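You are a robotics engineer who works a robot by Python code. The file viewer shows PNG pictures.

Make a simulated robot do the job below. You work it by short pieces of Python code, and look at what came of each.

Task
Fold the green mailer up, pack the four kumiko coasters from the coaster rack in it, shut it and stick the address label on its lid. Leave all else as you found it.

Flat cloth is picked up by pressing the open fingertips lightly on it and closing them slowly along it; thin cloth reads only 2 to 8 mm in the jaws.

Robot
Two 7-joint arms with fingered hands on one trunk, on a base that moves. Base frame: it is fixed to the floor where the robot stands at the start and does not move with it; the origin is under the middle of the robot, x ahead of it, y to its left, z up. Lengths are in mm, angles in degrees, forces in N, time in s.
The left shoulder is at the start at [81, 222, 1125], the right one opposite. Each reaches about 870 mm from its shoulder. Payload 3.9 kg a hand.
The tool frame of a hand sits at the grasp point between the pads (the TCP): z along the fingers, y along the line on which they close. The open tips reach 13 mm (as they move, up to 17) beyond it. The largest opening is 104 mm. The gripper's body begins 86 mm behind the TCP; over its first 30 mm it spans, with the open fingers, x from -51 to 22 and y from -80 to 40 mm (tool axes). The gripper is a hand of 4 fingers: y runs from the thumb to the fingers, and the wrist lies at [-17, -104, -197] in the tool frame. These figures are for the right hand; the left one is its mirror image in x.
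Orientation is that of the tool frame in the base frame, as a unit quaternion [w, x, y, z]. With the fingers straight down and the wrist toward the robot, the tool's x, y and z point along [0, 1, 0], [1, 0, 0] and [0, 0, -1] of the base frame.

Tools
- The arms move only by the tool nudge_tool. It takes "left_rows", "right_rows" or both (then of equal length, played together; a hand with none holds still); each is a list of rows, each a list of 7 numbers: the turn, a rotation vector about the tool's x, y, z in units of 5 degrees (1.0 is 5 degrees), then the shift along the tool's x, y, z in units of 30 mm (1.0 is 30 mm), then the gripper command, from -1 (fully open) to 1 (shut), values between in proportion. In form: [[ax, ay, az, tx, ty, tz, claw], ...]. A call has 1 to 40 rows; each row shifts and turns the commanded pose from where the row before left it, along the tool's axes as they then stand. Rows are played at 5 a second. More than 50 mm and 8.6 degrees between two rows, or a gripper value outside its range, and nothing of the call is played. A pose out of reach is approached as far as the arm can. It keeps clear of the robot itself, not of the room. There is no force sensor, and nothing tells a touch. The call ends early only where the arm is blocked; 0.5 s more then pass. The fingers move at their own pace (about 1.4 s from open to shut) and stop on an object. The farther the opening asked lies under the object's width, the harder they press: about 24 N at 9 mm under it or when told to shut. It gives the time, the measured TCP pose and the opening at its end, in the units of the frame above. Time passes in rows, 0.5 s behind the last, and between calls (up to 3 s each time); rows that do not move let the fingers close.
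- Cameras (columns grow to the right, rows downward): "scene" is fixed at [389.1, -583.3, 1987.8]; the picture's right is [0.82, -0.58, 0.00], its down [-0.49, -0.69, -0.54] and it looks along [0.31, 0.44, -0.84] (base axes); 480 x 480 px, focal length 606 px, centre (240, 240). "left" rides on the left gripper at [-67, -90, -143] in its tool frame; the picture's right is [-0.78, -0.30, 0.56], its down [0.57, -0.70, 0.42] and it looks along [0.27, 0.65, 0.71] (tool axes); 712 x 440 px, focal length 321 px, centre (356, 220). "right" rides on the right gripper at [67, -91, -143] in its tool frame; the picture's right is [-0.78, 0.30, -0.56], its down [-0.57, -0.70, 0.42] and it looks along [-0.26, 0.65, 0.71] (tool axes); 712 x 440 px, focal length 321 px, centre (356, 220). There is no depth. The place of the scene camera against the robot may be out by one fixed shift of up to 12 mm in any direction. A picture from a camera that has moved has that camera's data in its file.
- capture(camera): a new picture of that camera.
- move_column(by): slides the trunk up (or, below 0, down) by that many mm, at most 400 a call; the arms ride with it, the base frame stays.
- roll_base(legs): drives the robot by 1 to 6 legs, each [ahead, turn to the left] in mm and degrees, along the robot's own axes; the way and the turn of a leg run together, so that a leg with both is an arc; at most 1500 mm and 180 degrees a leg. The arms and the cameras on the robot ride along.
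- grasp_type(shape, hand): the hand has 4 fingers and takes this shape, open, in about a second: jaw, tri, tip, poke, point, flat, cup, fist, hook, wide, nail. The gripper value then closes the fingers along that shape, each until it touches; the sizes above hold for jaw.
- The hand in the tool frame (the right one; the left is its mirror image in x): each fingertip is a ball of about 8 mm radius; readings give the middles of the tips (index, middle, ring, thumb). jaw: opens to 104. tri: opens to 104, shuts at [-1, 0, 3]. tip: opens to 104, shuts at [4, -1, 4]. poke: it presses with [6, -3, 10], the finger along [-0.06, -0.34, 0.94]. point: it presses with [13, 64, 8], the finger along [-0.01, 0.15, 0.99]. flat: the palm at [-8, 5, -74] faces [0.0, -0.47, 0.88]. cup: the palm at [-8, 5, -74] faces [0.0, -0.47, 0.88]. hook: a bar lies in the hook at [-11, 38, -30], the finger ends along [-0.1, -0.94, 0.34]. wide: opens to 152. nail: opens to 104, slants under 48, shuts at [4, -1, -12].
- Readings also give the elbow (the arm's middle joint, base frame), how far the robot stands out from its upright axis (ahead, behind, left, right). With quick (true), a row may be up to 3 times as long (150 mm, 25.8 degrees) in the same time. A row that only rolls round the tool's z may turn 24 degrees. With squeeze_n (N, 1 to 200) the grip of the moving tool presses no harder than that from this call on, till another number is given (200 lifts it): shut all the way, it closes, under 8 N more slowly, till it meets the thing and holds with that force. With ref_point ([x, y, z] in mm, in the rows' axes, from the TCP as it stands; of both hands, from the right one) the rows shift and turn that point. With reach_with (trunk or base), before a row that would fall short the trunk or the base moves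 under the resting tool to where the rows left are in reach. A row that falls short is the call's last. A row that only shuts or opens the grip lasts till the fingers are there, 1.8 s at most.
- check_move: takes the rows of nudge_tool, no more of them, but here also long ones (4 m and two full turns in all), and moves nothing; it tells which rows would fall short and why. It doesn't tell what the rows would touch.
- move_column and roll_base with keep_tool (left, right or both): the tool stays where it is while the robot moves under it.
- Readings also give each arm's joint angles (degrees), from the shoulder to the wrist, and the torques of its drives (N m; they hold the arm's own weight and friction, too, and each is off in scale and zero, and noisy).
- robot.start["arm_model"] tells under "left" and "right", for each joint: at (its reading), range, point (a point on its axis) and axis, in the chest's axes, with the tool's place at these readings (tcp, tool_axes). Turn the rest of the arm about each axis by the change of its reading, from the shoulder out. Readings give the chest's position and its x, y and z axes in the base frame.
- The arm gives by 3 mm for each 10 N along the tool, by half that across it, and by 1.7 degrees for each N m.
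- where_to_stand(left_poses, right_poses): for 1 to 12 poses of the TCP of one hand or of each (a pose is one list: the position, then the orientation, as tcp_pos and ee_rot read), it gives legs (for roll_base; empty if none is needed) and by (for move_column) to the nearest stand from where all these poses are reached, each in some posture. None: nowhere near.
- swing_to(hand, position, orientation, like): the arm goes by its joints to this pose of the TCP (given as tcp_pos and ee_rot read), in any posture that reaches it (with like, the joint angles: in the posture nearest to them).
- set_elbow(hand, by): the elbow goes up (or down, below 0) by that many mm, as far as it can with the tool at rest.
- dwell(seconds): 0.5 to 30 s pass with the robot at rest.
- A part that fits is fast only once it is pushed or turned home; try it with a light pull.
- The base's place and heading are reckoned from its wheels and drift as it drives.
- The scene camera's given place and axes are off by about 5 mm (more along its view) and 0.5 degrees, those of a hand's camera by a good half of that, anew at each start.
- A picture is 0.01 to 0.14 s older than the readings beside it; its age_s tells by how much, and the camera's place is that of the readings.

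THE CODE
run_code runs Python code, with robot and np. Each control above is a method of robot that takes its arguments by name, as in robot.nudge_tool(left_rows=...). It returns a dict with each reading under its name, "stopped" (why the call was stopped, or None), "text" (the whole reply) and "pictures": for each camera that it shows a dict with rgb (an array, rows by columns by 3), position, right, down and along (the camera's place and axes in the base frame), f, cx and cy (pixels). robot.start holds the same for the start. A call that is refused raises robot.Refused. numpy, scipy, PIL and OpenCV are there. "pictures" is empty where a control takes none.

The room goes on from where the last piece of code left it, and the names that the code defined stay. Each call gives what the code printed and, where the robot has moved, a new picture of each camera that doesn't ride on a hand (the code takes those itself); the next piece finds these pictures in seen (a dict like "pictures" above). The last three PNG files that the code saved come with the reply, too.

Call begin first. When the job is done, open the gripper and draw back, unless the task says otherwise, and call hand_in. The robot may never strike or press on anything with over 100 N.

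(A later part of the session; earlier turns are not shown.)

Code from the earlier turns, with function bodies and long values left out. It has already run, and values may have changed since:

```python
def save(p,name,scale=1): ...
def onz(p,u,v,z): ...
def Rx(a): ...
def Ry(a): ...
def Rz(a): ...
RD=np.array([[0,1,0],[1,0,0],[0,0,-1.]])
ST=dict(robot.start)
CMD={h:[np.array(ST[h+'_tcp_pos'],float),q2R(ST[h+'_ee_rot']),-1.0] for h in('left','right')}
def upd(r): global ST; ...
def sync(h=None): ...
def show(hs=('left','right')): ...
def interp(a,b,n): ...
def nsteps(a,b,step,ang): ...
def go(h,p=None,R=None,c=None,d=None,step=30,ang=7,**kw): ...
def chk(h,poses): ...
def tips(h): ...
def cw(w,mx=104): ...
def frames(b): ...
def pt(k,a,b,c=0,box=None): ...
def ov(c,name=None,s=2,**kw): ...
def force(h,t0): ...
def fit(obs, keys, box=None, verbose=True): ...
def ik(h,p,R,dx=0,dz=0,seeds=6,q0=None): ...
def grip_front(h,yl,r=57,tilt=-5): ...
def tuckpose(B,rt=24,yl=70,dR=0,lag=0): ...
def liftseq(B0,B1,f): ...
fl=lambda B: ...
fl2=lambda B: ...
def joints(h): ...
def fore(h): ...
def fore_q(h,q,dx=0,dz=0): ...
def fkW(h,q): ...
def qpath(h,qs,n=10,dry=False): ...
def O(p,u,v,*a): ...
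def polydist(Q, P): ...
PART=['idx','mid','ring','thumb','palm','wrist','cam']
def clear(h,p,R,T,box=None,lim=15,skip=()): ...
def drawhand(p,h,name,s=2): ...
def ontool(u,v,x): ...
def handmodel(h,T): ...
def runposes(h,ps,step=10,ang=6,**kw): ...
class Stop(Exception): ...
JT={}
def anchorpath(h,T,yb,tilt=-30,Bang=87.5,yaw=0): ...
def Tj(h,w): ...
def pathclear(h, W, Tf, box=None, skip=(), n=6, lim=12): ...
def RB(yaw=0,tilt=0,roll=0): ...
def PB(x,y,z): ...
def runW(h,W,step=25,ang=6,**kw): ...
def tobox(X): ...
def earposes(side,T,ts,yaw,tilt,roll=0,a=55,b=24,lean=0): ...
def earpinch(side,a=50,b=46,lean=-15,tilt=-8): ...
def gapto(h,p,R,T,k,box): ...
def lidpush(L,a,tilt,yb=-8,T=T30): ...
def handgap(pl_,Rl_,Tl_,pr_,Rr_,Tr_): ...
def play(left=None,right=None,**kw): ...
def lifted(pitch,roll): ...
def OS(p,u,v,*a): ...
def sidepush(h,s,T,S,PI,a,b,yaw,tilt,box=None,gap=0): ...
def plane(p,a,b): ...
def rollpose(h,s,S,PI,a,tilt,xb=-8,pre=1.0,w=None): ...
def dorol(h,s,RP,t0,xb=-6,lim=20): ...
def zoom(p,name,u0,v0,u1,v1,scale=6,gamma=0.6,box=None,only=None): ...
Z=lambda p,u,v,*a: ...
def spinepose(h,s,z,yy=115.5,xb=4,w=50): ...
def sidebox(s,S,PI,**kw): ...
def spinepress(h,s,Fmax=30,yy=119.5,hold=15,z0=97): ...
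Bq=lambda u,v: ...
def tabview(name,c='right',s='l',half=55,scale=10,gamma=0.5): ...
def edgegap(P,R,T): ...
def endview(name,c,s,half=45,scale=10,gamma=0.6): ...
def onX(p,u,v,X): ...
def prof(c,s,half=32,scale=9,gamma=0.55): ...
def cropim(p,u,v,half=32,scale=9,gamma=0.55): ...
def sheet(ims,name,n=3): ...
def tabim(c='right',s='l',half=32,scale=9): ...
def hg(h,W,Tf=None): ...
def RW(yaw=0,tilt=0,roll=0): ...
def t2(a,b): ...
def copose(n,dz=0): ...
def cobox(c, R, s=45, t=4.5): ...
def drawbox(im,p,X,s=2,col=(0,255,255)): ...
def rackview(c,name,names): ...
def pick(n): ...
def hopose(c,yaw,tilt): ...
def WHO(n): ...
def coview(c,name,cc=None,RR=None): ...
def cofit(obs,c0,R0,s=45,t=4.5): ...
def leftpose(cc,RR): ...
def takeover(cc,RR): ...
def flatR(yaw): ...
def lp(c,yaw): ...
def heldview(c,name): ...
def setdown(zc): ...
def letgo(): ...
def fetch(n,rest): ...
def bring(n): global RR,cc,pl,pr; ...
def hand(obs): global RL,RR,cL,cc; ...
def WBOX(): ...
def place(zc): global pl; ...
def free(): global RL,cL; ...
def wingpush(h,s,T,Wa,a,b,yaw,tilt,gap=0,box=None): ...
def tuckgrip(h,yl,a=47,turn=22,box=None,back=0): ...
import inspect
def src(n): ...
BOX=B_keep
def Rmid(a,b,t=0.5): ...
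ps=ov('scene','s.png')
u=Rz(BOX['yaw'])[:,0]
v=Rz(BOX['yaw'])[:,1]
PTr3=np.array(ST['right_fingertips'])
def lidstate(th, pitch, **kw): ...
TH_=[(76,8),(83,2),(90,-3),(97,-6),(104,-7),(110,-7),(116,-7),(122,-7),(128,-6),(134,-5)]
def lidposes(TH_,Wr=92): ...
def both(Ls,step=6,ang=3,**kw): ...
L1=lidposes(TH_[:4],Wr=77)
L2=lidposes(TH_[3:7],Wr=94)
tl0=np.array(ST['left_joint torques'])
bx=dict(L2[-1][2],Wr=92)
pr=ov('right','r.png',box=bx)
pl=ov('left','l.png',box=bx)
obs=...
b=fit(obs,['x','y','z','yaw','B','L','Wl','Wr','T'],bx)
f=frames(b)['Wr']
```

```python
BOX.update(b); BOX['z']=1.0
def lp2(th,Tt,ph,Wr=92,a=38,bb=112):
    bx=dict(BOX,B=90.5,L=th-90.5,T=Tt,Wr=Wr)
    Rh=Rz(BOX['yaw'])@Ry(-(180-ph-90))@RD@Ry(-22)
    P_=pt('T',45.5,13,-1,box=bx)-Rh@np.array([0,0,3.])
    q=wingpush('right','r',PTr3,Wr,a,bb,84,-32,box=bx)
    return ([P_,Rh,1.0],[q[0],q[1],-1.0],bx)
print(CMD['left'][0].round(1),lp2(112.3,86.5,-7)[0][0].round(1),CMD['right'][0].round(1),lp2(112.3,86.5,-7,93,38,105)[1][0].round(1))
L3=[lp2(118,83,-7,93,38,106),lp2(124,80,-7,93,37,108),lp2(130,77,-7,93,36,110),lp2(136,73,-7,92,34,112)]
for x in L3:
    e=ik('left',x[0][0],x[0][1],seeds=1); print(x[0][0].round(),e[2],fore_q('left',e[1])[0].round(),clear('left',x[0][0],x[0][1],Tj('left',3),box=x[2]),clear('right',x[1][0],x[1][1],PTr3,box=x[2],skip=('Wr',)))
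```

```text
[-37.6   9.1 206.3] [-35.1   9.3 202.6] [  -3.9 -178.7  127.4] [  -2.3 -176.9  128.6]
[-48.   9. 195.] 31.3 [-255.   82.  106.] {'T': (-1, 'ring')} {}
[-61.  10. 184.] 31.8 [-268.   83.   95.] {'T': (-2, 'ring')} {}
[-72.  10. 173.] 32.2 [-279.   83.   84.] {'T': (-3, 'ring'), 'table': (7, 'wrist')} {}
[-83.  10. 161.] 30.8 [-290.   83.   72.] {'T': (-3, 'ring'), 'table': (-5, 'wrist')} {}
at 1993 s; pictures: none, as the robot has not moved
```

```python
def tabgap(h,p,R,T):
    S_=handmodel(h,T);X_=S_[:,:3]@R.T+p
    dx=np.maximum(0,(-182-0.17*(X_[:,1]-5))-X_[:,0]);dz=np.maximum(0,X_[:,2]+2);d=np.hypot(dx,dz)-S_[:,3];i=d.argmin();return round(d[i]),PART[int(S_[i,4])],X_[i].round()
L3=[lp2(118,83,-6,93,38,106),lp2(124,80,-5,93,37,108),lp2(130,77,-4,93,36,110),lp2(136,73,-2,92,34,112)]
for x in L3: print(tabgap('left',x[0][0],x[0][1],Tj('left',3)))
dl=np.array([-1.5,0,1.0])
both([([x[0][0]+dl,x[0][1],1.0],x[1]) for x in L3],step=4)
bx=L3[-1][2]
print('FL',force('left',tl0))
pr=ov('right','r.png',box=bx); pl=ov('left','l.png',box=bx); save(pr,'r0.png',2); show()
```

```text
(33, 'wrist', array([-211.,  101.,   73.]))
(30, 'wrist', array([-226.,  101.,   65.]))
(29, 'wrist', array([-240.,  101.,   57.]))
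(34, 'wrist', array([-254.,  101.,   51.]))
FL [5.7 1.4 5.7]
left p [-83.9  10.4 166.4] err [0.4 0.5 4.5] rerr [ 0.1 -0.9  0. ] w 0.0 q [ 25.7  45.  -85.7 115.1  72.4  81.2 -59.5]
right p [ -31.1 -177.5   97.6] err [ 0.2 -0.2 -1.6] rerr [ 0.  -0.2 -0.3] w 96.1 q [ 13.9  54.3 -17.2  98.6 121.  -65.5 -75.4]
t 1997.7 stopped None
at 1998 s; pictures: scene, r.png, l.png, r0.png
```

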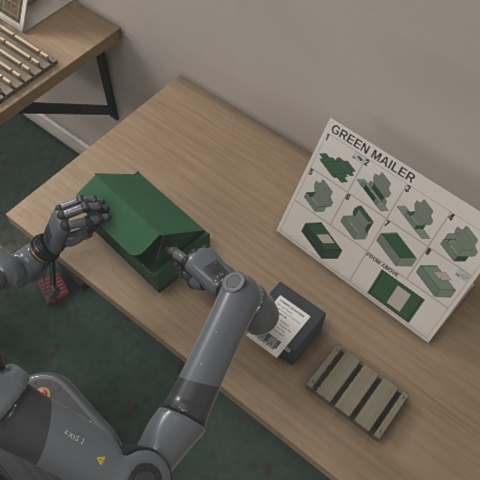

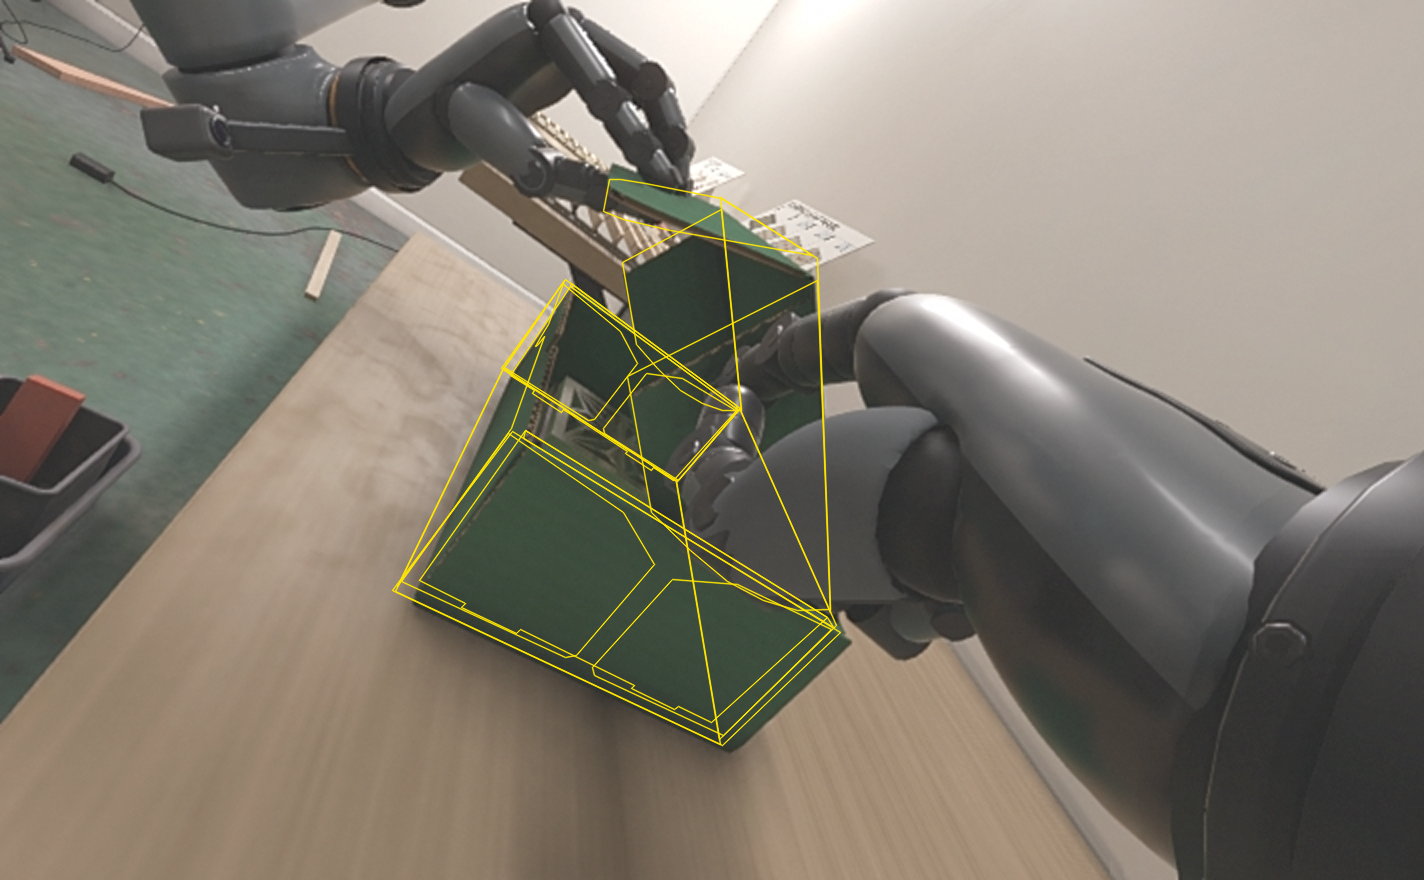

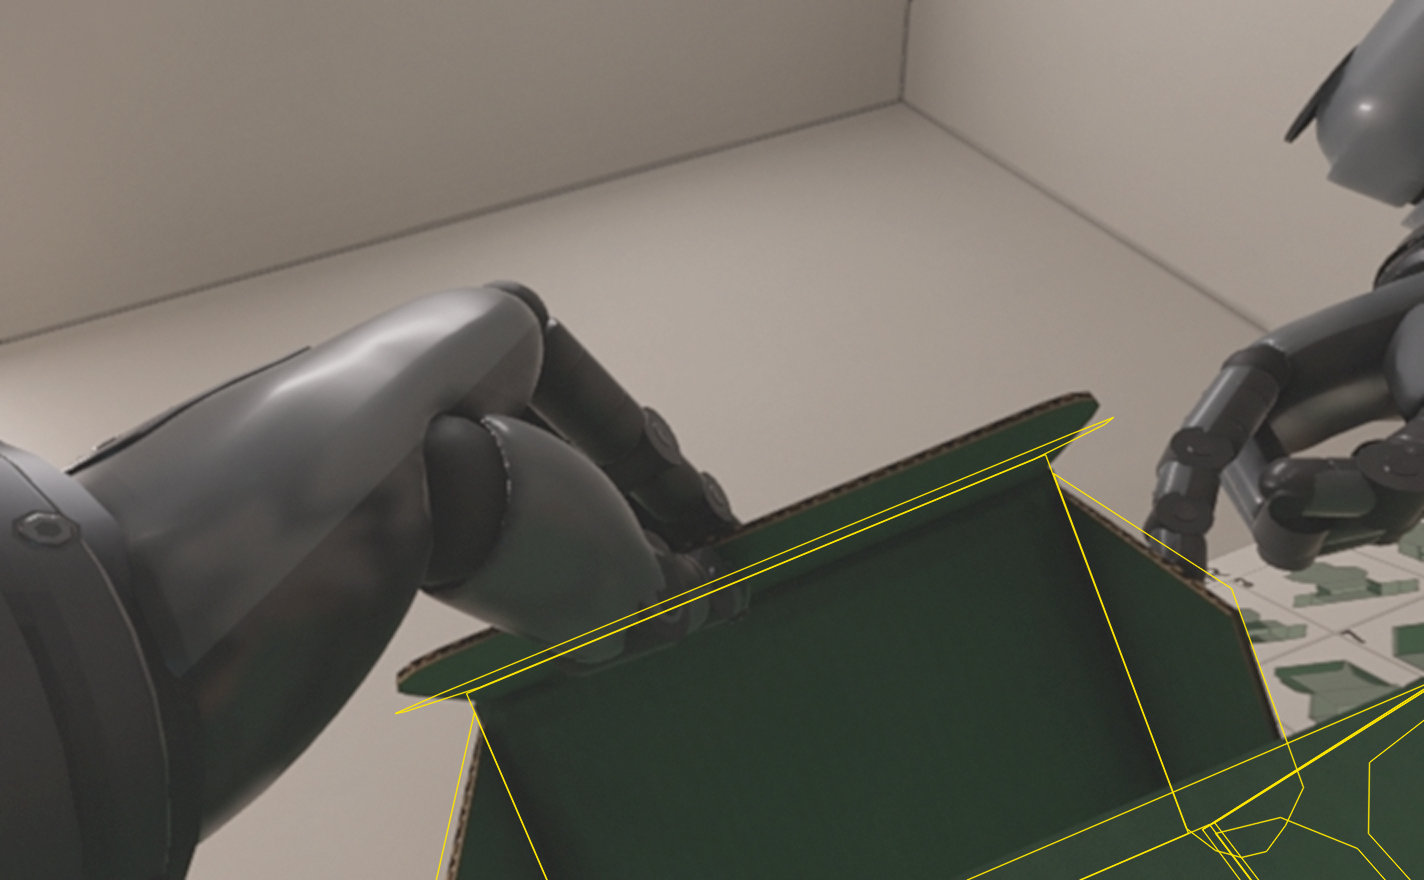

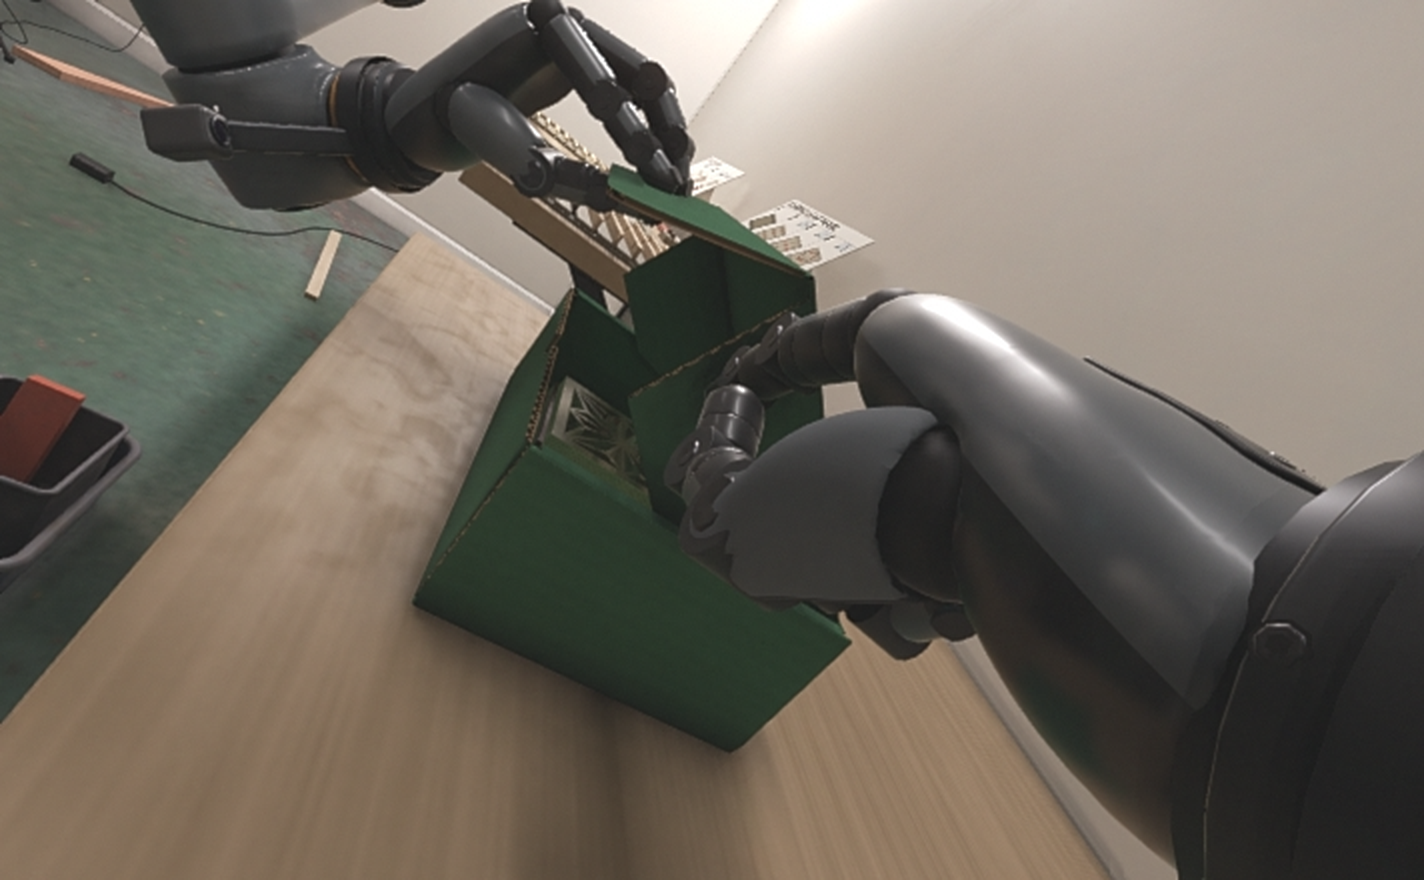

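```python
obs=[O(pr,414,602,'floor',-78,-122.2,-1.4),O(pr,732,751,'floor',78,-122.2,-1.4),O(pr,528,443,'F',76.5,120.8),O(pr,573,290,'F',76.5,-120.8),O(pr,626,273,'Wl',67.5,-118.5),O(pr,630,395,'Wr',67.5,118.5),O(pr,850,641,'B',77.2,-120.8,-1.4),O(pr,815,277,'L',150.5,-109.7,-1.4),
O(pl,1052,467,'L',149.7,-109.7),O(pl,1238,613,'Wr',67.5,118.5),O(pl,1088,395,'T',66,-92),O(pl,398,682,'T',66,92)]
b=fit(obs,['x','y','z','yaw','B','L','Wl','Wr','T'],bx); print('theta',b['B']+b['L'])
BOX.update(b)
go('right',p=CMD['right'][0]-v*40+[0,0,25],step=10)
pr=ov('right','r.png'); save(pr,'r0.png',2); show()
```

```text
{'x': -1.4, 'y': -4.4, 'z': 1.1, 'yaw': -0.3, 'B': 92.1, 'L': 46.4, 'Wl': 104.6, 'Wr': 92.7, 'T': 61.0} res [-2.4  1.   1.1  1.4  1.5  0.7 -0.4 -2.4 -0.9  1.6 -1.5 -0.4 -0.6 -2.9 -0.9 -4.3  0.4 -0.3  0.9  2.2 -2.4  3.9  3.  -2.2]
theta 138.5
left p [-84.   10.4 166.2] err [0.3 0.5 4.3] rerr [ 0.1 -0.9  0. ] w 0.0 q [ 25.7  45.  -85.7 115.1  72.4  81.2 -59.5]
right p [ -31.5 -217.7  124. ] err [ 0.6 -0.4 -0.2] rerr [ 0.  -0.2 -0.4] w 96.1 q [ 12.6  57.6 -12.   97.4 124.7 -70.4 -75.8]
t 1999.2 stopped None
at 1999 s; pictures: scene, r.png, r0.png
```

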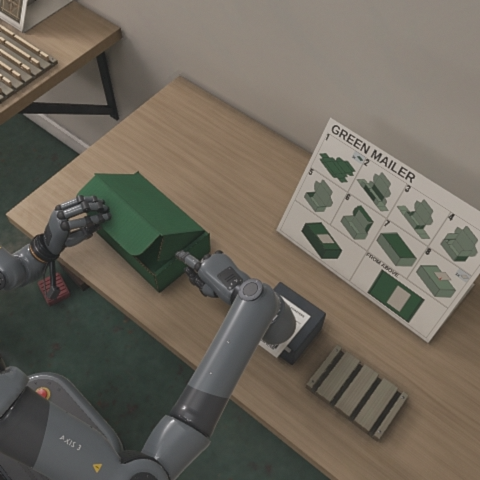

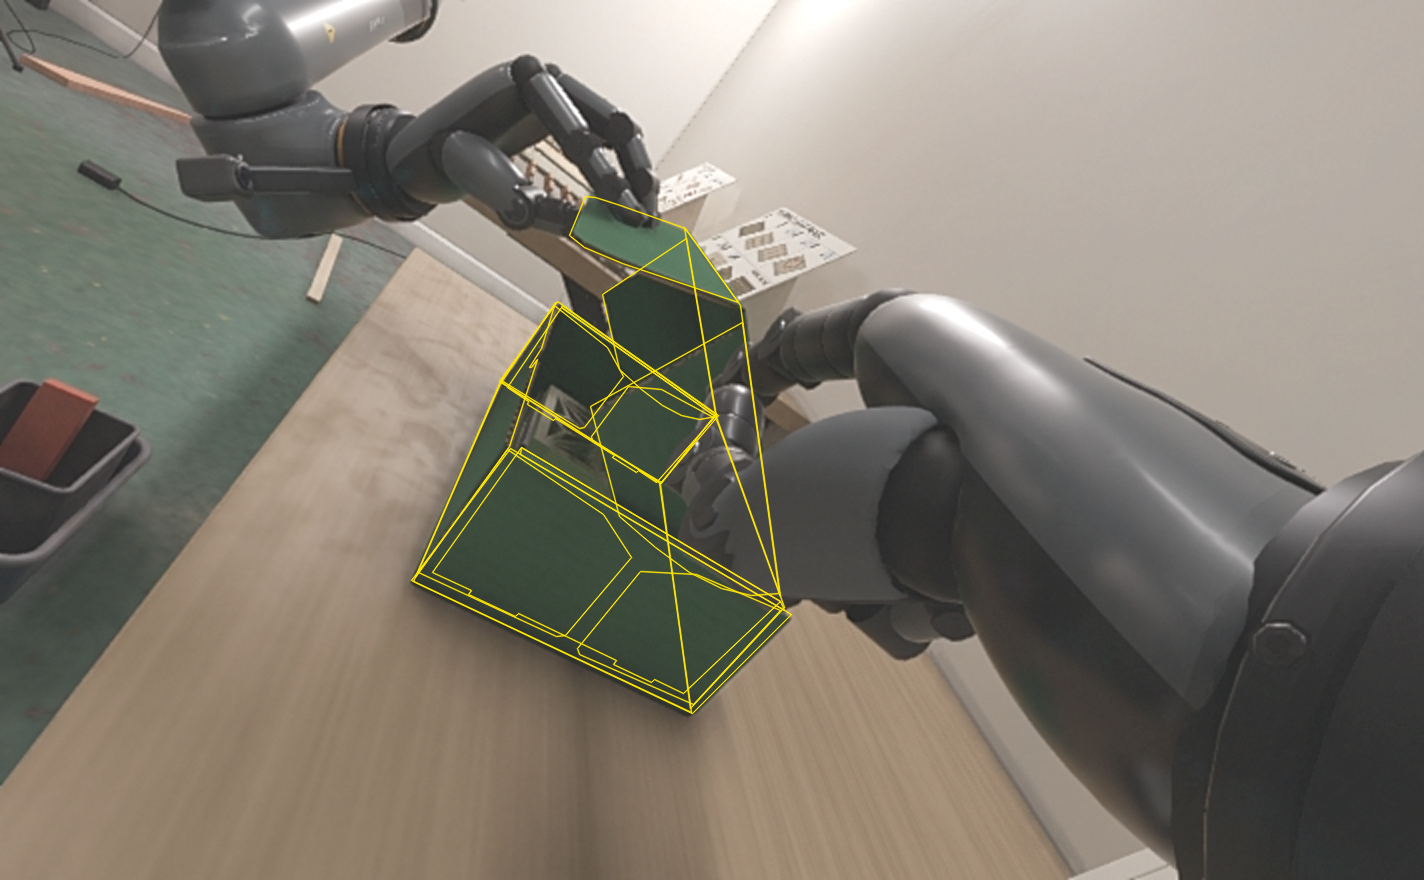

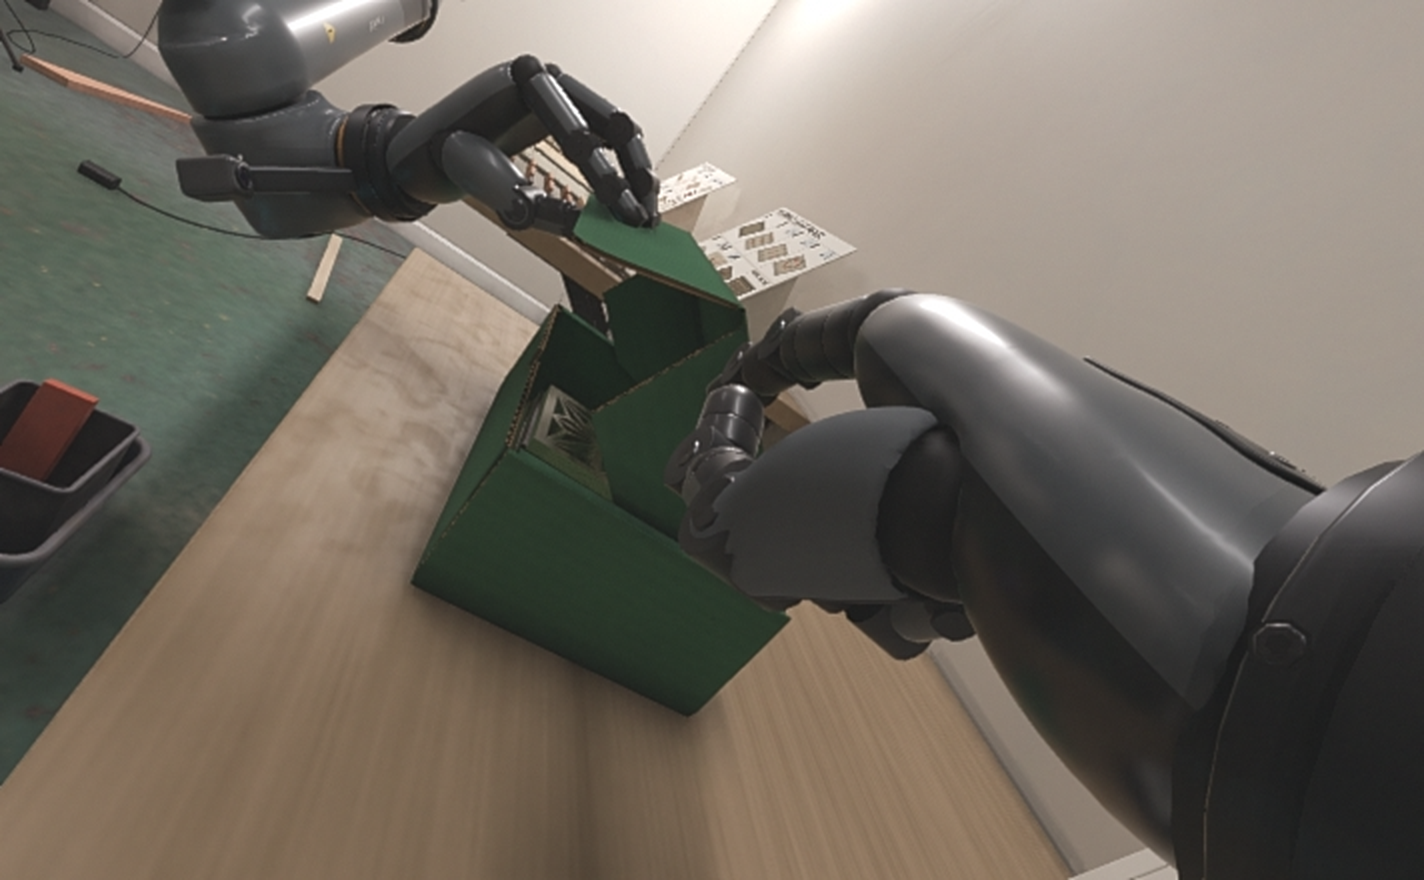

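```python
upd(robot.dwell(seconds=30))
bo=dict(BOX,x=-4.2,y=-7.7,yaw=-1.2)
for uu,vv in [(277,327),(327,372),(267,422),(216,372)]:
    X_=onz(ps,uu/2,vv/2+40,37) if len(inspect.signature(onz).parameters)==4 else None
    print((Rz(1.2)@(X_-[-4.2,-7.7,0])).round(1))
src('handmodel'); print(PART); print({k:np.array(v_).round(1).tolist() for k,v_ in JT.items()})
```

```text
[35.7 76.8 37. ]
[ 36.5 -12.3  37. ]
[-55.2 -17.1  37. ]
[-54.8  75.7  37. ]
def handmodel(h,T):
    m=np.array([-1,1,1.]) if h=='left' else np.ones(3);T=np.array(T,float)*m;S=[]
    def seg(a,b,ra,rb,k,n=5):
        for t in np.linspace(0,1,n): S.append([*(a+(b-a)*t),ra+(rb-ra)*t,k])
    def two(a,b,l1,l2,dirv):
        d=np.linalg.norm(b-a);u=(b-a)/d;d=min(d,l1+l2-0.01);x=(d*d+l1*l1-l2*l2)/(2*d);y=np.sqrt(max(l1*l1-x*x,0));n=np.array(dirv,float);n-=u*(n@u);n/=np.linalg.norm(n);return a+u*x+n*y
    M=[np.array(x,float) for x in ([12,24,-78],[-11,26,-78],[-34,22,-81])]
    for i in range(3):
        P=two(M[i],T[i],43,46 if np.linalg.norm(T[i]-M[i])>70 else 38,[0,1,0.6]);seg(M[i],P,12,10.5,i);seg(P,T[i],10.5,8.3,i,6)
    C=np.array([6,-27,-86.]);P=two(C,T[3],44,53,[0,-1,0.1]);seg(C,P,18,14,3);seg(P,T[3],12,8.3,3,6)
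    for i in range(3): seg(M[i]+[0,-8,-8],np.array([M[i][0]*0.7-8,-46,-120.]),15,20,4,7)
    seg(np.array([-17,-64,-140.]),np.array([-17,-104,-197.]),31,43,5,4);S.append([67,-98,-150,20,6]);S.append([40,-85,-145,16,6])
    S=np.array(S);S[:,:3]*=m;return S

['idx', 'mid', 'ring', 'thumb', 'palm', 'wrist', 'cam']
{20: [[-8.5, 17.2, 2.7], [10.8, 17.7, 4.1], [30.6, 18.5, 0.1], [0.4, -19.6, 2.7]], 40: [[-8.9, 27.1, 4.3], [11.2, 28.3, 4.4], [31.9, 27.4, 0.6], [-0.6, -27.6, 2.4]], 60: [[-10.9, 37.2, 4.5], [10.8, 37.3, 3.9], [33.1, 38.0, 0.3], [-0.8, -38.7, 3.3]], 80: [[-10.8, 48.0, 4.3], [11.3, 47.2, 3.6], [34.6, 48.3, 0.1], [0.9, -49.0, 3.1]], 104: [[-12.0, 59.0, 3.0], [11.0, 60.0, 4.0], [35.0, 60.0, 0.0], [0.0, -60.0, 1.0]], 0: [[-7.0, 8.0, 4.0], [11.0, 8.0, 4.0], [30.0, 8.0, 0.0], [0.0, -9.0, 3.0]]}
at 2029 s; pictures: scene
```

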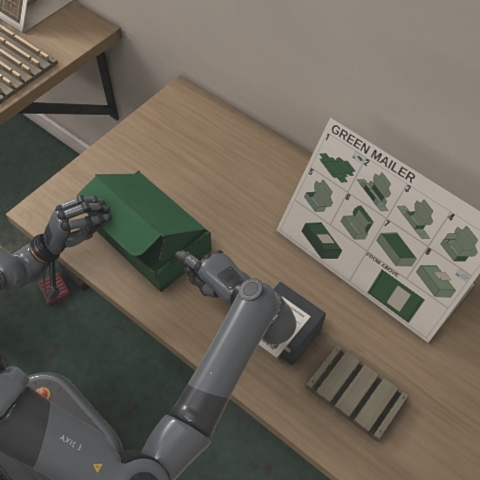

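```python
BOX.update(Wl=89,Wr=89)
a1=lp2(132,66,-4)[0]; a2=lp2(127,71,-7)[0]
print(CMD['left'][0].round(),a1[0].round(),a2[0].round())
runposes('left',[a1,a2],step=5)
go('left',c=cw(44)); upd(robot.dwell(seconds=0.5))
p0,R0_=CMD['left'][:2]
runW('left',[[p0-u*50+[0,0,-8],R0_,44]],step=10)
BOX.update(B=90,L=36,T=72)
pr=ov('right','r.png'); pl=ov('left','l.png'); save(pl,'l0.png',2); show()
```

```text
[-84.  10. 162.] [-72.  10. 176.] [-62.  10. 184.]
left p [-111.1    9.6  178.2] err [ 0.7 -1.5  1.8] rerr [-0.   0.1  0. ] w 41.6 q [ 23.7  45.5 -87.2 116.9  66.5  83.4 -62. ]
right p [ -31.2 -216.3  124.9] err [0.9 1.  0.7] rerr [ 0.  -0.2 -0.4] w 96.1 q [ 12.7  57.7 -12.   97.5 124.7 -70.4 -75.7]
t 2034.9 stopped None
at 2035 s; pictures: scene, r.png, l.png, l0.png
```

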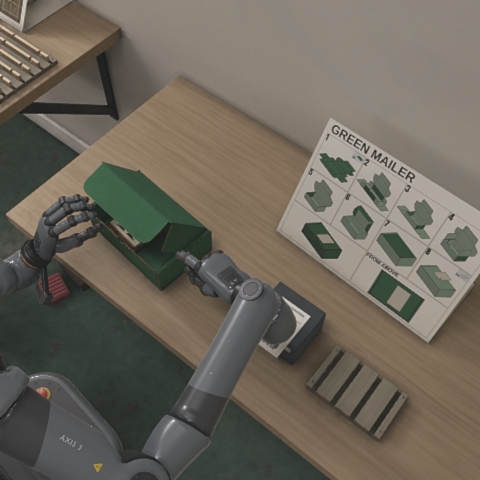

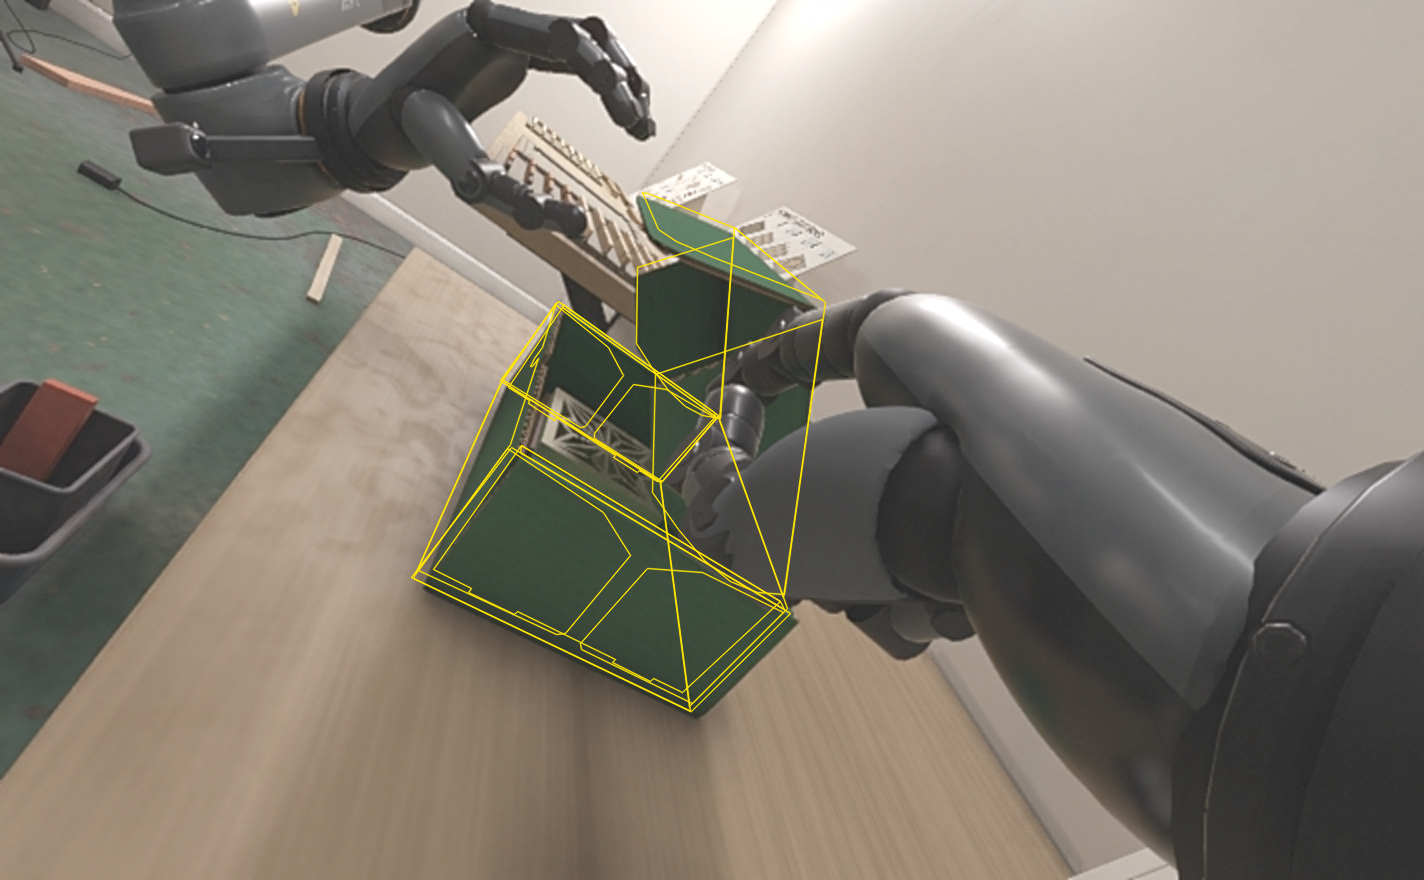

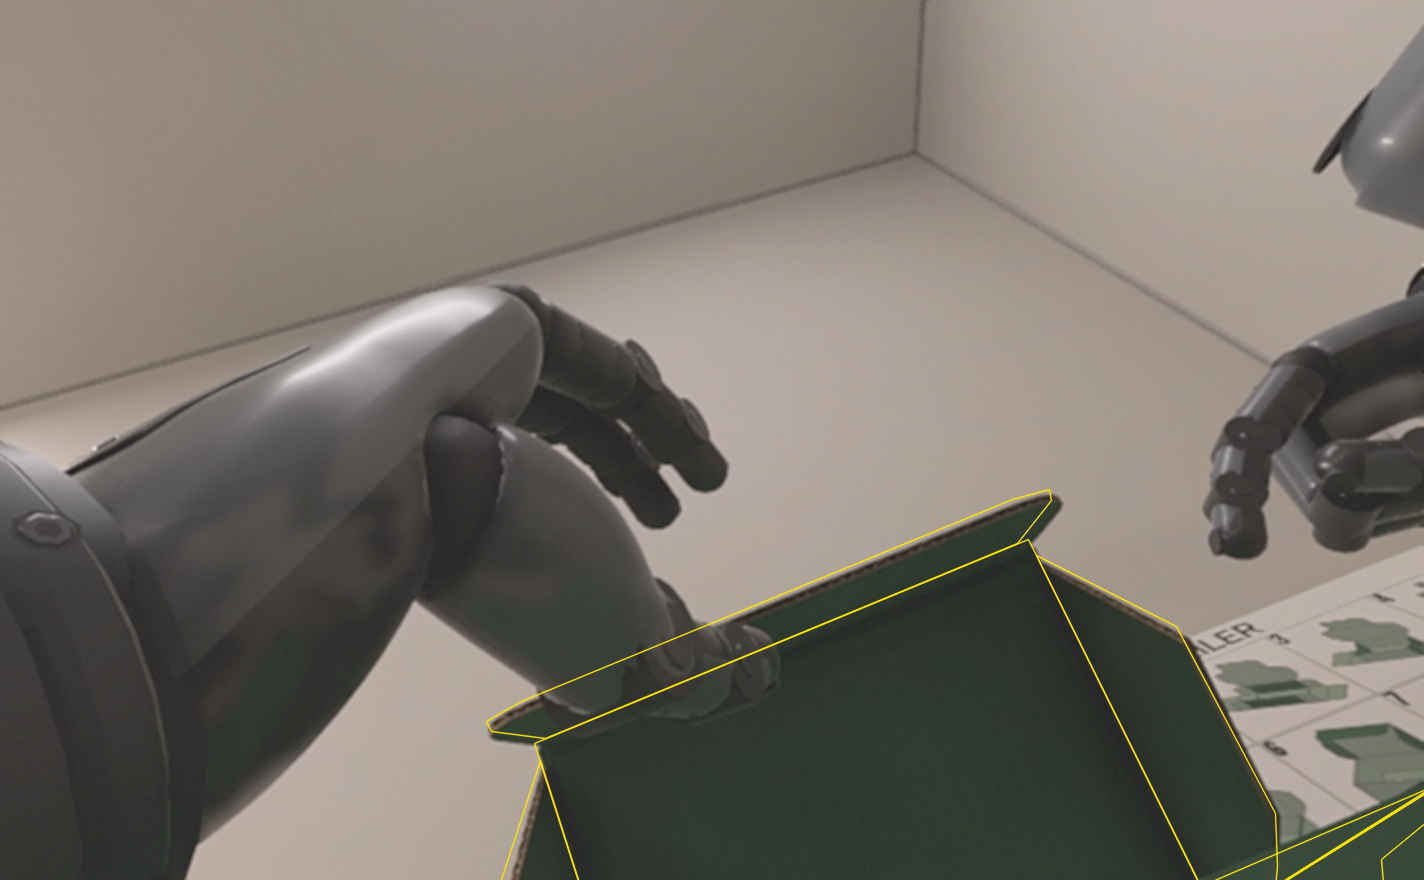

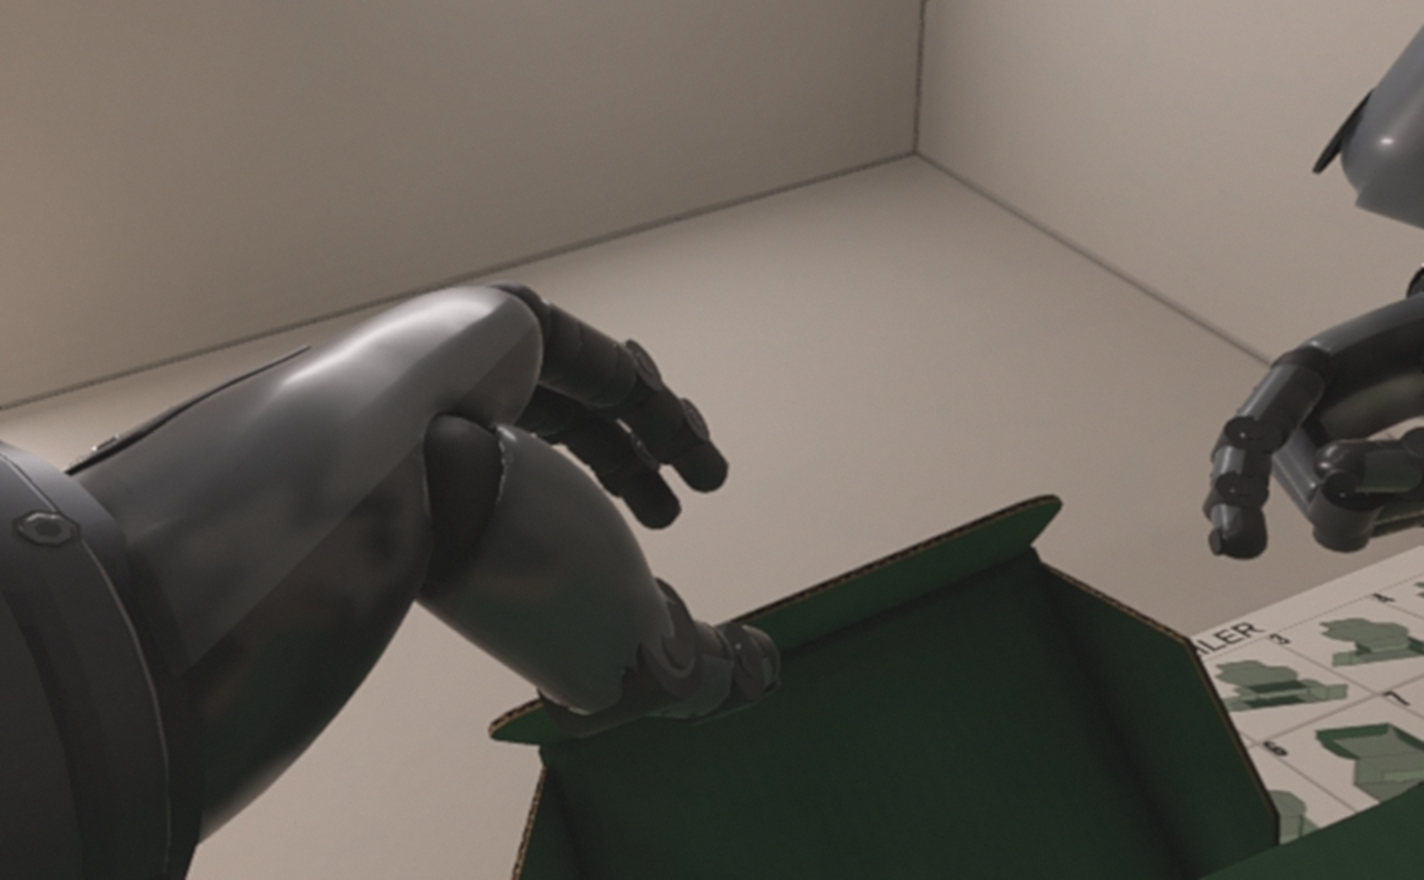

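```python
obs=[O(pr,422,588,'floor',-78,-122.2,-1.4),O(pr,698,717,'floor',78,-122.2,-1.4),O(pr,520,450,'F',76.5,120.8),O(pr,563,305,'F',76.5,-120.8),O(pr,797,620,'B',77.2,-120.8,-1.4),O(pr,636,272,'Wl',67.5,-118.5),O(pr,818,305,'L',150.5,-109.7,-1.4),O(pr,655,379,'Wr',67.5,118.5),
O(pl,1035,547,'L',149.7,-109.7),O(pl,540,745,'L',149.7,109.7),O(pl,1190,640,'Wr',67.5,118.5),O(pl,1277,820,'Wr',67.5,63),O(pl,1055,498,'T',66,-92),O(pl,490,727,'T',66,92)]
BOX.update(fit(obs,['x','y','z','yaw','B','L','Wr','T'])); print('theta',BOX['B']+BOX['L'])
u=Rz(BOX['yaw'])[:,0]; v=Rz(BOX['yaw'])[:,1]
def clamp(th,Tt,bf,at_,yl=-25,gf=0,gt=0,h='left'):
    bx=dict(BOX,B=90.5,L=th-90.5,T=Tt)
    Fp=pt('L',bf,yl,-(9.4+gf),box=bx); Tp=pt('T',at_,yl,-(9.4+gt),box=bx)
    d=Fp-Tp; D=np.linalg.norm(d); ws=np.linspace(0,104,105)
    sep=[np.linalg.norm((Tj(h,w)[:2].mean(0)-Tj(h,w)[3])[1:]) for w in ws]; w=float(np.interp(D,sep,ws)); T_=Tj(h,w)
    dt=T_[:2].mean(0)-T_[3]; ang=np.degrees(np.arctan2(d[2],d@u))+np.degrees(np.arctan2(dt[2],dt[1]))
    R_=RB(0,-ang); return [Tp-R_@T_[3],R_,w,bx,ang]
for a_ in [(128,71,122,52,-25,6,6),(130,75,122,52),(136,90,122,50),(142,102,122,48),(148,107,122,46),(153,107,122,44),(158,106,122,42)]:
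    c_=clamp(*a_); e=ik('left',c_[0],c_[1],seeds=1)
    print(a_[:2],c_[0].round(),'w',round(c_[2]),'tilt',-round(c_[4]),e[0],e[2],clear('left',c_[0],c_[1],Tj('left',c_[2]),box=c_[3]),'tucktip',tobox(pt('T',69.5,0,-1.4,box=c_[3])).round(1))
```

```text
{'x': 2.8, 'y': -5.2, 'z': 2.6, 'yaw': -0.1, 'B': 91.4, 'L': 37.1, 'Wr': 89.8, 'T': 72.3} res [-1.2 -1.1  0.9  0.6  0.6  1.3 -0.2 -0.9  0.2 -2.5 -1.2  0.2  1.2 -1.5 -2.6  1.7 -0.3 -3.7 -3.4  0.2 -1.3 -0.6  2.   3.1 -3.7  2.1  6.4 -1. ]
theta 128.5
(128, 71) [-25. -30. 194.] w 68 tilt 6 0.0 0.6 {'L': (6, 'idx'), 'T': (6, 'thumb')} tucktip [-82.4  -0.  176.5]
(130, 75) [-30. -29. 184.] w 60 tilt 1 0.0 1.5 {'L': (-1, 'idx'), 'T': (0, 'thumb')} tucktip [-83.9   0.  166.4]
(136, 90) [-37. -29. 166.] w 54 tilt -15 0.0 6.8 {'L': (-1, 'idx'), 'T': (0, 'thumb')} tucktip [-81.   -0.  134.8]
(142, 102) [-42. -29. 151.] w 49 tilt -29 0.0 15.9 {'L': (-1, 'idx'), 'T': (0, 'thumb')} tucktip [-73.8  -0.  110.1]
(148, 107) [-46. -29. 138.] w 45 tilt -37 0.0 16.1 {'L': (-1, 'idx'), 'T': (0, 'thumb')} tucktip [-70.4  -0.   92.4]
(153, 107) [-51. -29. 127.] w 44 tilt -41 0.0 17.0 {'L': (-1, 'idx'), 'T': (0, 'thumb')} tucktip [-70.9   0.   79.6]
(158, 106) [-55. -29. 117.] w 43 tilt -44 0.0 18.6 {'F': (6, 'thumb'), 'L': (-1, 'idx'), 'T': (0, 'thumb')} tucktip [-71.5  -0.   66.9]
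at 2035 s; pictures: none, as the robot has not moved
```

```python
BOX['z']=1.0
def panelpush(h,k,T_,a,b_,R_,gap=0,box=None):
    bx=box or BOX;c=-40.
    for i in range(8): c+=gapto(h,pt(k,a,b_,c,box=bx)-R_@T_[0],R_,T_,k,bx)-gap
    return [pt(k,a,b_,c,box=bx)-R_@T_[0],R_]
for yw,tl in [(100,-25),(105,-15),(95,-15),(110,-25)]:
    q=panelpush('right','B',PTr3,56,-78,RB(yw,tl),gap=1); e=ik('right',q[0],q[1],seeds=1)
    print(yw,tl,q[0].round(),tobox(q[0]+q[1]@PTr3[0]).round(),e[0],e[1].round(),e[2],fore_q('right',e[1])[0].round(),clear('right',q[0],q[1],PTr3))
for a_ in [(128.5,72,136,58,-50,8,5),(130,78,134,57,-50,1,0),(136,92,126,52,-50),(142,102,122,48,-50)]:
    c_=clamp(*a_); e=ik('left',c_[0],c_[1],seeds=1); e2=ik('left',c_[0],c_[1],seeds=1,q0=[20,20,-40,90,30,-40,-10])
    print(a_[:2],c_[0].round(),'w',round(c_[2]),'tilt',-round(c_[4]),e[0],e[1].round(),e[2],'|',e2[1].round(),e2[2],clear('left',c_[0],c_[1],Tj('left',c_[2]),box=c_[3]))
```

```text
100 -25 [ 111. -137.   32.] [ 86. -78.  57.] 14.5 [  60.   19.  -14.   21.   91.  -90. -105.] 18.5 [ 147. -275.  228.] {'B': (1, 'idx'), 'L': (4, 'idx'), 'EBr': (1, 'thumb'), 'Wr': (8, 'idx'), 'Sr': (0, 'thumb'), 'Pr': (6, 'thumb'), 'Ir': (4, 'thumb'), 'printer': (15, 'cam')}
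105 -15 [ 117. -138.   42.] [ 86. -78.  57.] 11.3 [  64.   19.  -25.   21.   91.  -90. -104.] 18.6 [ 159. -239.  258.] {'B': (1, 'idx'), 'L': (4, 'idx'), 'EBr': (5, 'thumb'), 'Wr': (7, 'thumb'), 'Sr': (3, 'thumb'), 'Pr': (6, 'thumb'), 'Ir': (6, 'thumb')}
95 -15 [ 110. -142.   42.] [ 89. -78.  57.] 0.0 [ 55.  28. -33.  41. 102. -82. -90.] 33.0 [ 136. -254.  253.] {'B': (1, 'thumb'), 'L': (2, 'thumb'), 'EBr': (2, 'thumb'), 'Wr': (4, 'thumb'), 'Sr': (0, 'thumb'), 'Pr': (3, 'thumb'), 'Ir': (3, 'thumb')}
110 -25 [ 120. -132.   32.] [ 86. -78.  57.] 34.7 [  62.   19.  -18.   21.   91.  -92. -109.] 18.5 [ 152. -255.  240.] {'B': (1, 'idx'), 'L': (7, 'idx'), 'EBr': (8, 'thumb'), 'Wr': (12, 'idx'), 'Sr': (6, 'thumb'), 'Pr': (12, 'thumb'), 'Ir': (10, 'thumb'), 'printer': (15, 'cam')}
(128.5, 72) [-33. -55. 196.] w 66 tilt -5 0.0 [  20.  -10.  -25.  118.  159.  100. -158.] 5.1 | [  26.   -2.  -46.  111.  -17. -103.   48.] 12.4 {'L': (8, 'idx'), 'T': (5, 'thumb')}
(130, 78) [-36. -54. 185.] w 58 tilt -11 0.0 [  16.   -6.  -29.  121.  157.   94. -156.] 7.1 | [ 21.  -1. -49. 112. -24. -96.  49.] 18.6 {'L': (0, 'idx'), 'T': (0, 'thumb')}
(136, 92) [-39. -54. 165.] w 53 tilt -20 0.0 [   9.   -2.  -35.  124.  151.   83. -150.] 12.9 | [ 14.   2. -54. 112. -36. -85.  53.] 24.8 {'L': (-1, 'idx'), 'T': (0, 'thumb')}
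(142, 102) [-42. -54. 149.] w 49 tilt -29 0.0 [   2.    1.  -40.  125.  143.   72. -145.] 19.2 | [  5.   2. -55. 110. -49. -73.  57.] 25.0 {'L': (-1, 'idx'), 'T': (0, 'thumb')}
at 2035 s; pictures: none, as the robot has not moved
```

```python
CPs=[clamp(*a_) for a_ in [(128.5,72.3,132,58,0,7,5),(129,76,131,57,0,0,0),(132,84,131,55,0),(136,92,131,52,0),(142,102,131,49,0),(148,107,131.5,46,0),(153,107,132,44,0),(158,106,132,42,0)]]
for c_ in CPs: print(c_[0].round(),round(c_[2],1),-round(c_[4]),clear('left',c_[0],c_[1],Tj('left',c_[2]),box=c_[3]))
sync('left'); p0,R0_=CMD['left'][:2]; c0=CPs[0]
WL=[[p0,R0_,44],[np.array([-105,30,235.]),Rmid(R0_,c0[1],0.3),66],[np.array([-70,10,255.]),Rmid(R0_,c0[1],0.75),66],[c0[0]+[-3,0,35],c0[1],66],[c0[0],c0[1],66]]
pathclear('left',WL,lambda w:Tj('left',w)); print(hg('left',WL))
r=chk('left',[[q[0],q[1],cw(66)] for q in WL[1:]+CPs])
```

```text
[-32.  -5. 194.] 67.1 -3 {'L': (7, 'idx'), 'T': (5, 'thumb')}
[-33.  -4. 186.] 59.1 -6 {'L': (-1, 'idx'), 'T': (0, 'thumb')}
[-37.  -4. 177.] 55.8 -15 {'L': (-1, 'idx'), 'T': (0, 'thumb')}
[-41.  -4. 166.] 51.4 -24 {'L': (-1, 'idx'), 'T': (0, 'thumb')}
[-46.  -4. 151.] 46.3 -37 {'L': (-1, 'idx'), 'T': (0, 'thumb')}
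[-51.  -4. 138.] 42.4 -46 {'L': (-1, 'idx'), 'T': (0, 'thumb')}
[-56.  -4. 128.] 40.6 -51 {'L': (-1, 'idx'), 'T': (0, 'thumb')}
[-60.  -5. 117.] 39.1 -54 {'F': (9, 'thumb'), 'L': (-1, 'idx'), 'T': (0, 'thumb')}
[-105.   30.  235.] {} ik 0.0 3.8 fore [-336.   67.  249.] elb [-653.  182.  195.]
[-70.  10. 255.] {} ik 0.0 0.0 fore [-234.  109.  397.] elb [-421.  219.  132.]
[-35.  -5. 229.] {} ik 0.0 0.8 fore [-138.   72.  429.] elb [-334.  163.  165.]
[-32.  -5. 194.] {'L': (7, 'idx'), 'T': (4, 'thumb')} ik 0.0 0.3 fore [-133.   71.  395.] elb [-354.  172.  154.]
[167, 176, 150, 140]
left hand would fall short: row 2, 3, 4, 5, 6, 7, 8, 9, 10, 11, 12 (row 2: the arm would meet the robot's body; short by 44.0 mm and 43.0 degrees; another posture of the arm reaches the last pose; with reach_with the robot looks for a place from which the rows are in reach)
left fingertips at the last pose, as now bent (base frame): [[632.0, 138.0, 939.0], [628.0, 159.0, 939.0], [621.0, 179.0, 941.0], [594.0, 141.0, 890.0]]
at 2035 s; pictures: scene
```

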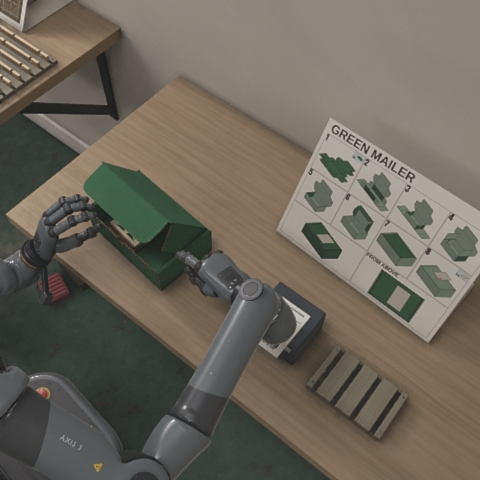

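```python
def thumbon(th,Tt,at_,tilt,w,gt=0,yl=0):
    bx=dict(BOX,B=90.5,L=th-90.5,T=Tt); R_=RB(0,tilt); return [pt('T',at_,yl,-(9.4+gt),box=bx)-R_@Tj('left',w)[3],R_,w,bx,-tilt]
CPs=[thumbon(128.5,72.3,57,-24,62,gt=6),thumbon(129,74,57,-24,60),thumbon(132,83,55,-24,56)]+[clamp(*a_) for a_ in [(136,92,131,52,0),(142,102,131,49,0),(148,107,131.5,46,0),(153,107,132,44,0),(158,106,132,42,0)]]
for c_ in CPs: print(c_[0].round(),round(c_[2],1),-round(c_[4]),clear('left',c_[0],c_[1],Tj('left',c_[2]),box=c_[3],lim=25))
c0=CPs[0]
WL=[[p0,R0_,44],[np.array([-95,15,235.]),Rmid(R0_,c0[1],0.25),62],[np.array([-50,0,245.]),Rmid(R0_,c0[1],0.6),62],[c0[0]+[0,0,18],c0[1],62],[c0[0],c0[1],62]]
pathclear('left',WL,lambda w:Tj('left',w))
r=chk('left',[[q[0],q[1],cw(62)] for q in WL[1:]+CPs])
for dx,dz in [(0,0),(0,80),(-60,0),(-60,80)]:
    print(dx,dz,[(lambda e:(e[1].round().astype(int).tolist(),e[2]))(ik('left',c_[0],c_[1],dx=dx,dz=dz,seeds=1,q0=q0_)) for c_,q0_ in ((CPs[0],[14,2,-54,112,-36,-85,53]),(CPs[-1],[5,2,-55,110,-49,-73,57]),(CPs[0],None))])
```

```text
[-38.  -4. 209.] 62 -24 {'L': (18, 'idx'), 'T': (6, 'thumb')}
[-38.  -4. 200.] 60 -24 {'L': (11, 'idx'), 'T': (0, 'thumb')}
[-40.  -4. 183.] 56 -24 {'L': (5, 'idx'), 'T': (0, 'thumb')}
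[-41.  -4. 166.] 51.4 -24 {'L': (-1, 'idx'), 'T': (0, 'thumb')}
[-46.  -4. 151.] 46.3 -37 {'L': (-1, 'idx'), 'T': (0, 'thumb')}
[-51.  -4. 138.] 42.4 -46 {'L': (-1, 'idx'), 'T': (0, 'thumb')}
[-56.  -4. 128.] 40.6 -51 {'F': (19, 'thumb'), 'L': (-1, 'idx'), 'T': (0, 'thumb')}
[-60.  -5. 117.] 39.1 -54 {'F': (9, 'thumb'), 'L': (-1, 'idx'), 'T': (0, 'thumb')}
[-95.  15. 235.] {'T': (12, 'thumb')} ik 0.0 2.8 fore [-322.   93.  227.] elb [-351.  433.  250.]
[-50.   0. 245.] {} ik 0.0 0.7 fore [-259.   85.  332.] elb [-372.  374.  188.]
[-38.  -4. 227.] {} ik 0.0 7.3 fore [-202.   69.  385.] elb [-387.  216.  139.]
[-38.  -4. 209.] {'T': (5, 'thumb')} ik 0.0 7.9 fore [-201.   68.  368.] elb [-400.  221.  135.]
every row is in reach
left fingertips at the last pose, as now bent (base frame): [[632.0, 138.0, 938.0], [628.0, 159.0, 938.0], [621.0, 179.0, 941.0], [594.0, 141.0, 890.0]]
0 0 [([8, 2, -48, 122, -38, -83, 43], 22.0), ([5, 26, -64, 105, -78, -66, 96], 38.5), ([8, 3, -30, 133, 156, 84, -155], 7.9)]
0 80 [([6, 12, -53, 116, -38, -75, 57], 27.9), ([7, 24, -67, 91, -83, -67, 111], 47.3), ([-2, 5, -32, 128, 153, 70, -150], 11.3)]
-60 0 [([19, 5, -43, 114, -28, -82, 47], 28.4), ([8, 21, -56, 98, -76, -58, 96], 43.5), ([15, 1, -23, 123, 160, 80, -157], 3.8)]
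-60 80 [([13, 10, -47, 107, -32, -71, 56], 32.7), ([10, 20, -60, 84, -83, -59, 112], 42.8), ([7, 2, -26, 117, 157, 67, -153], 7.0)]
at 2035 s; pictures: scene
```

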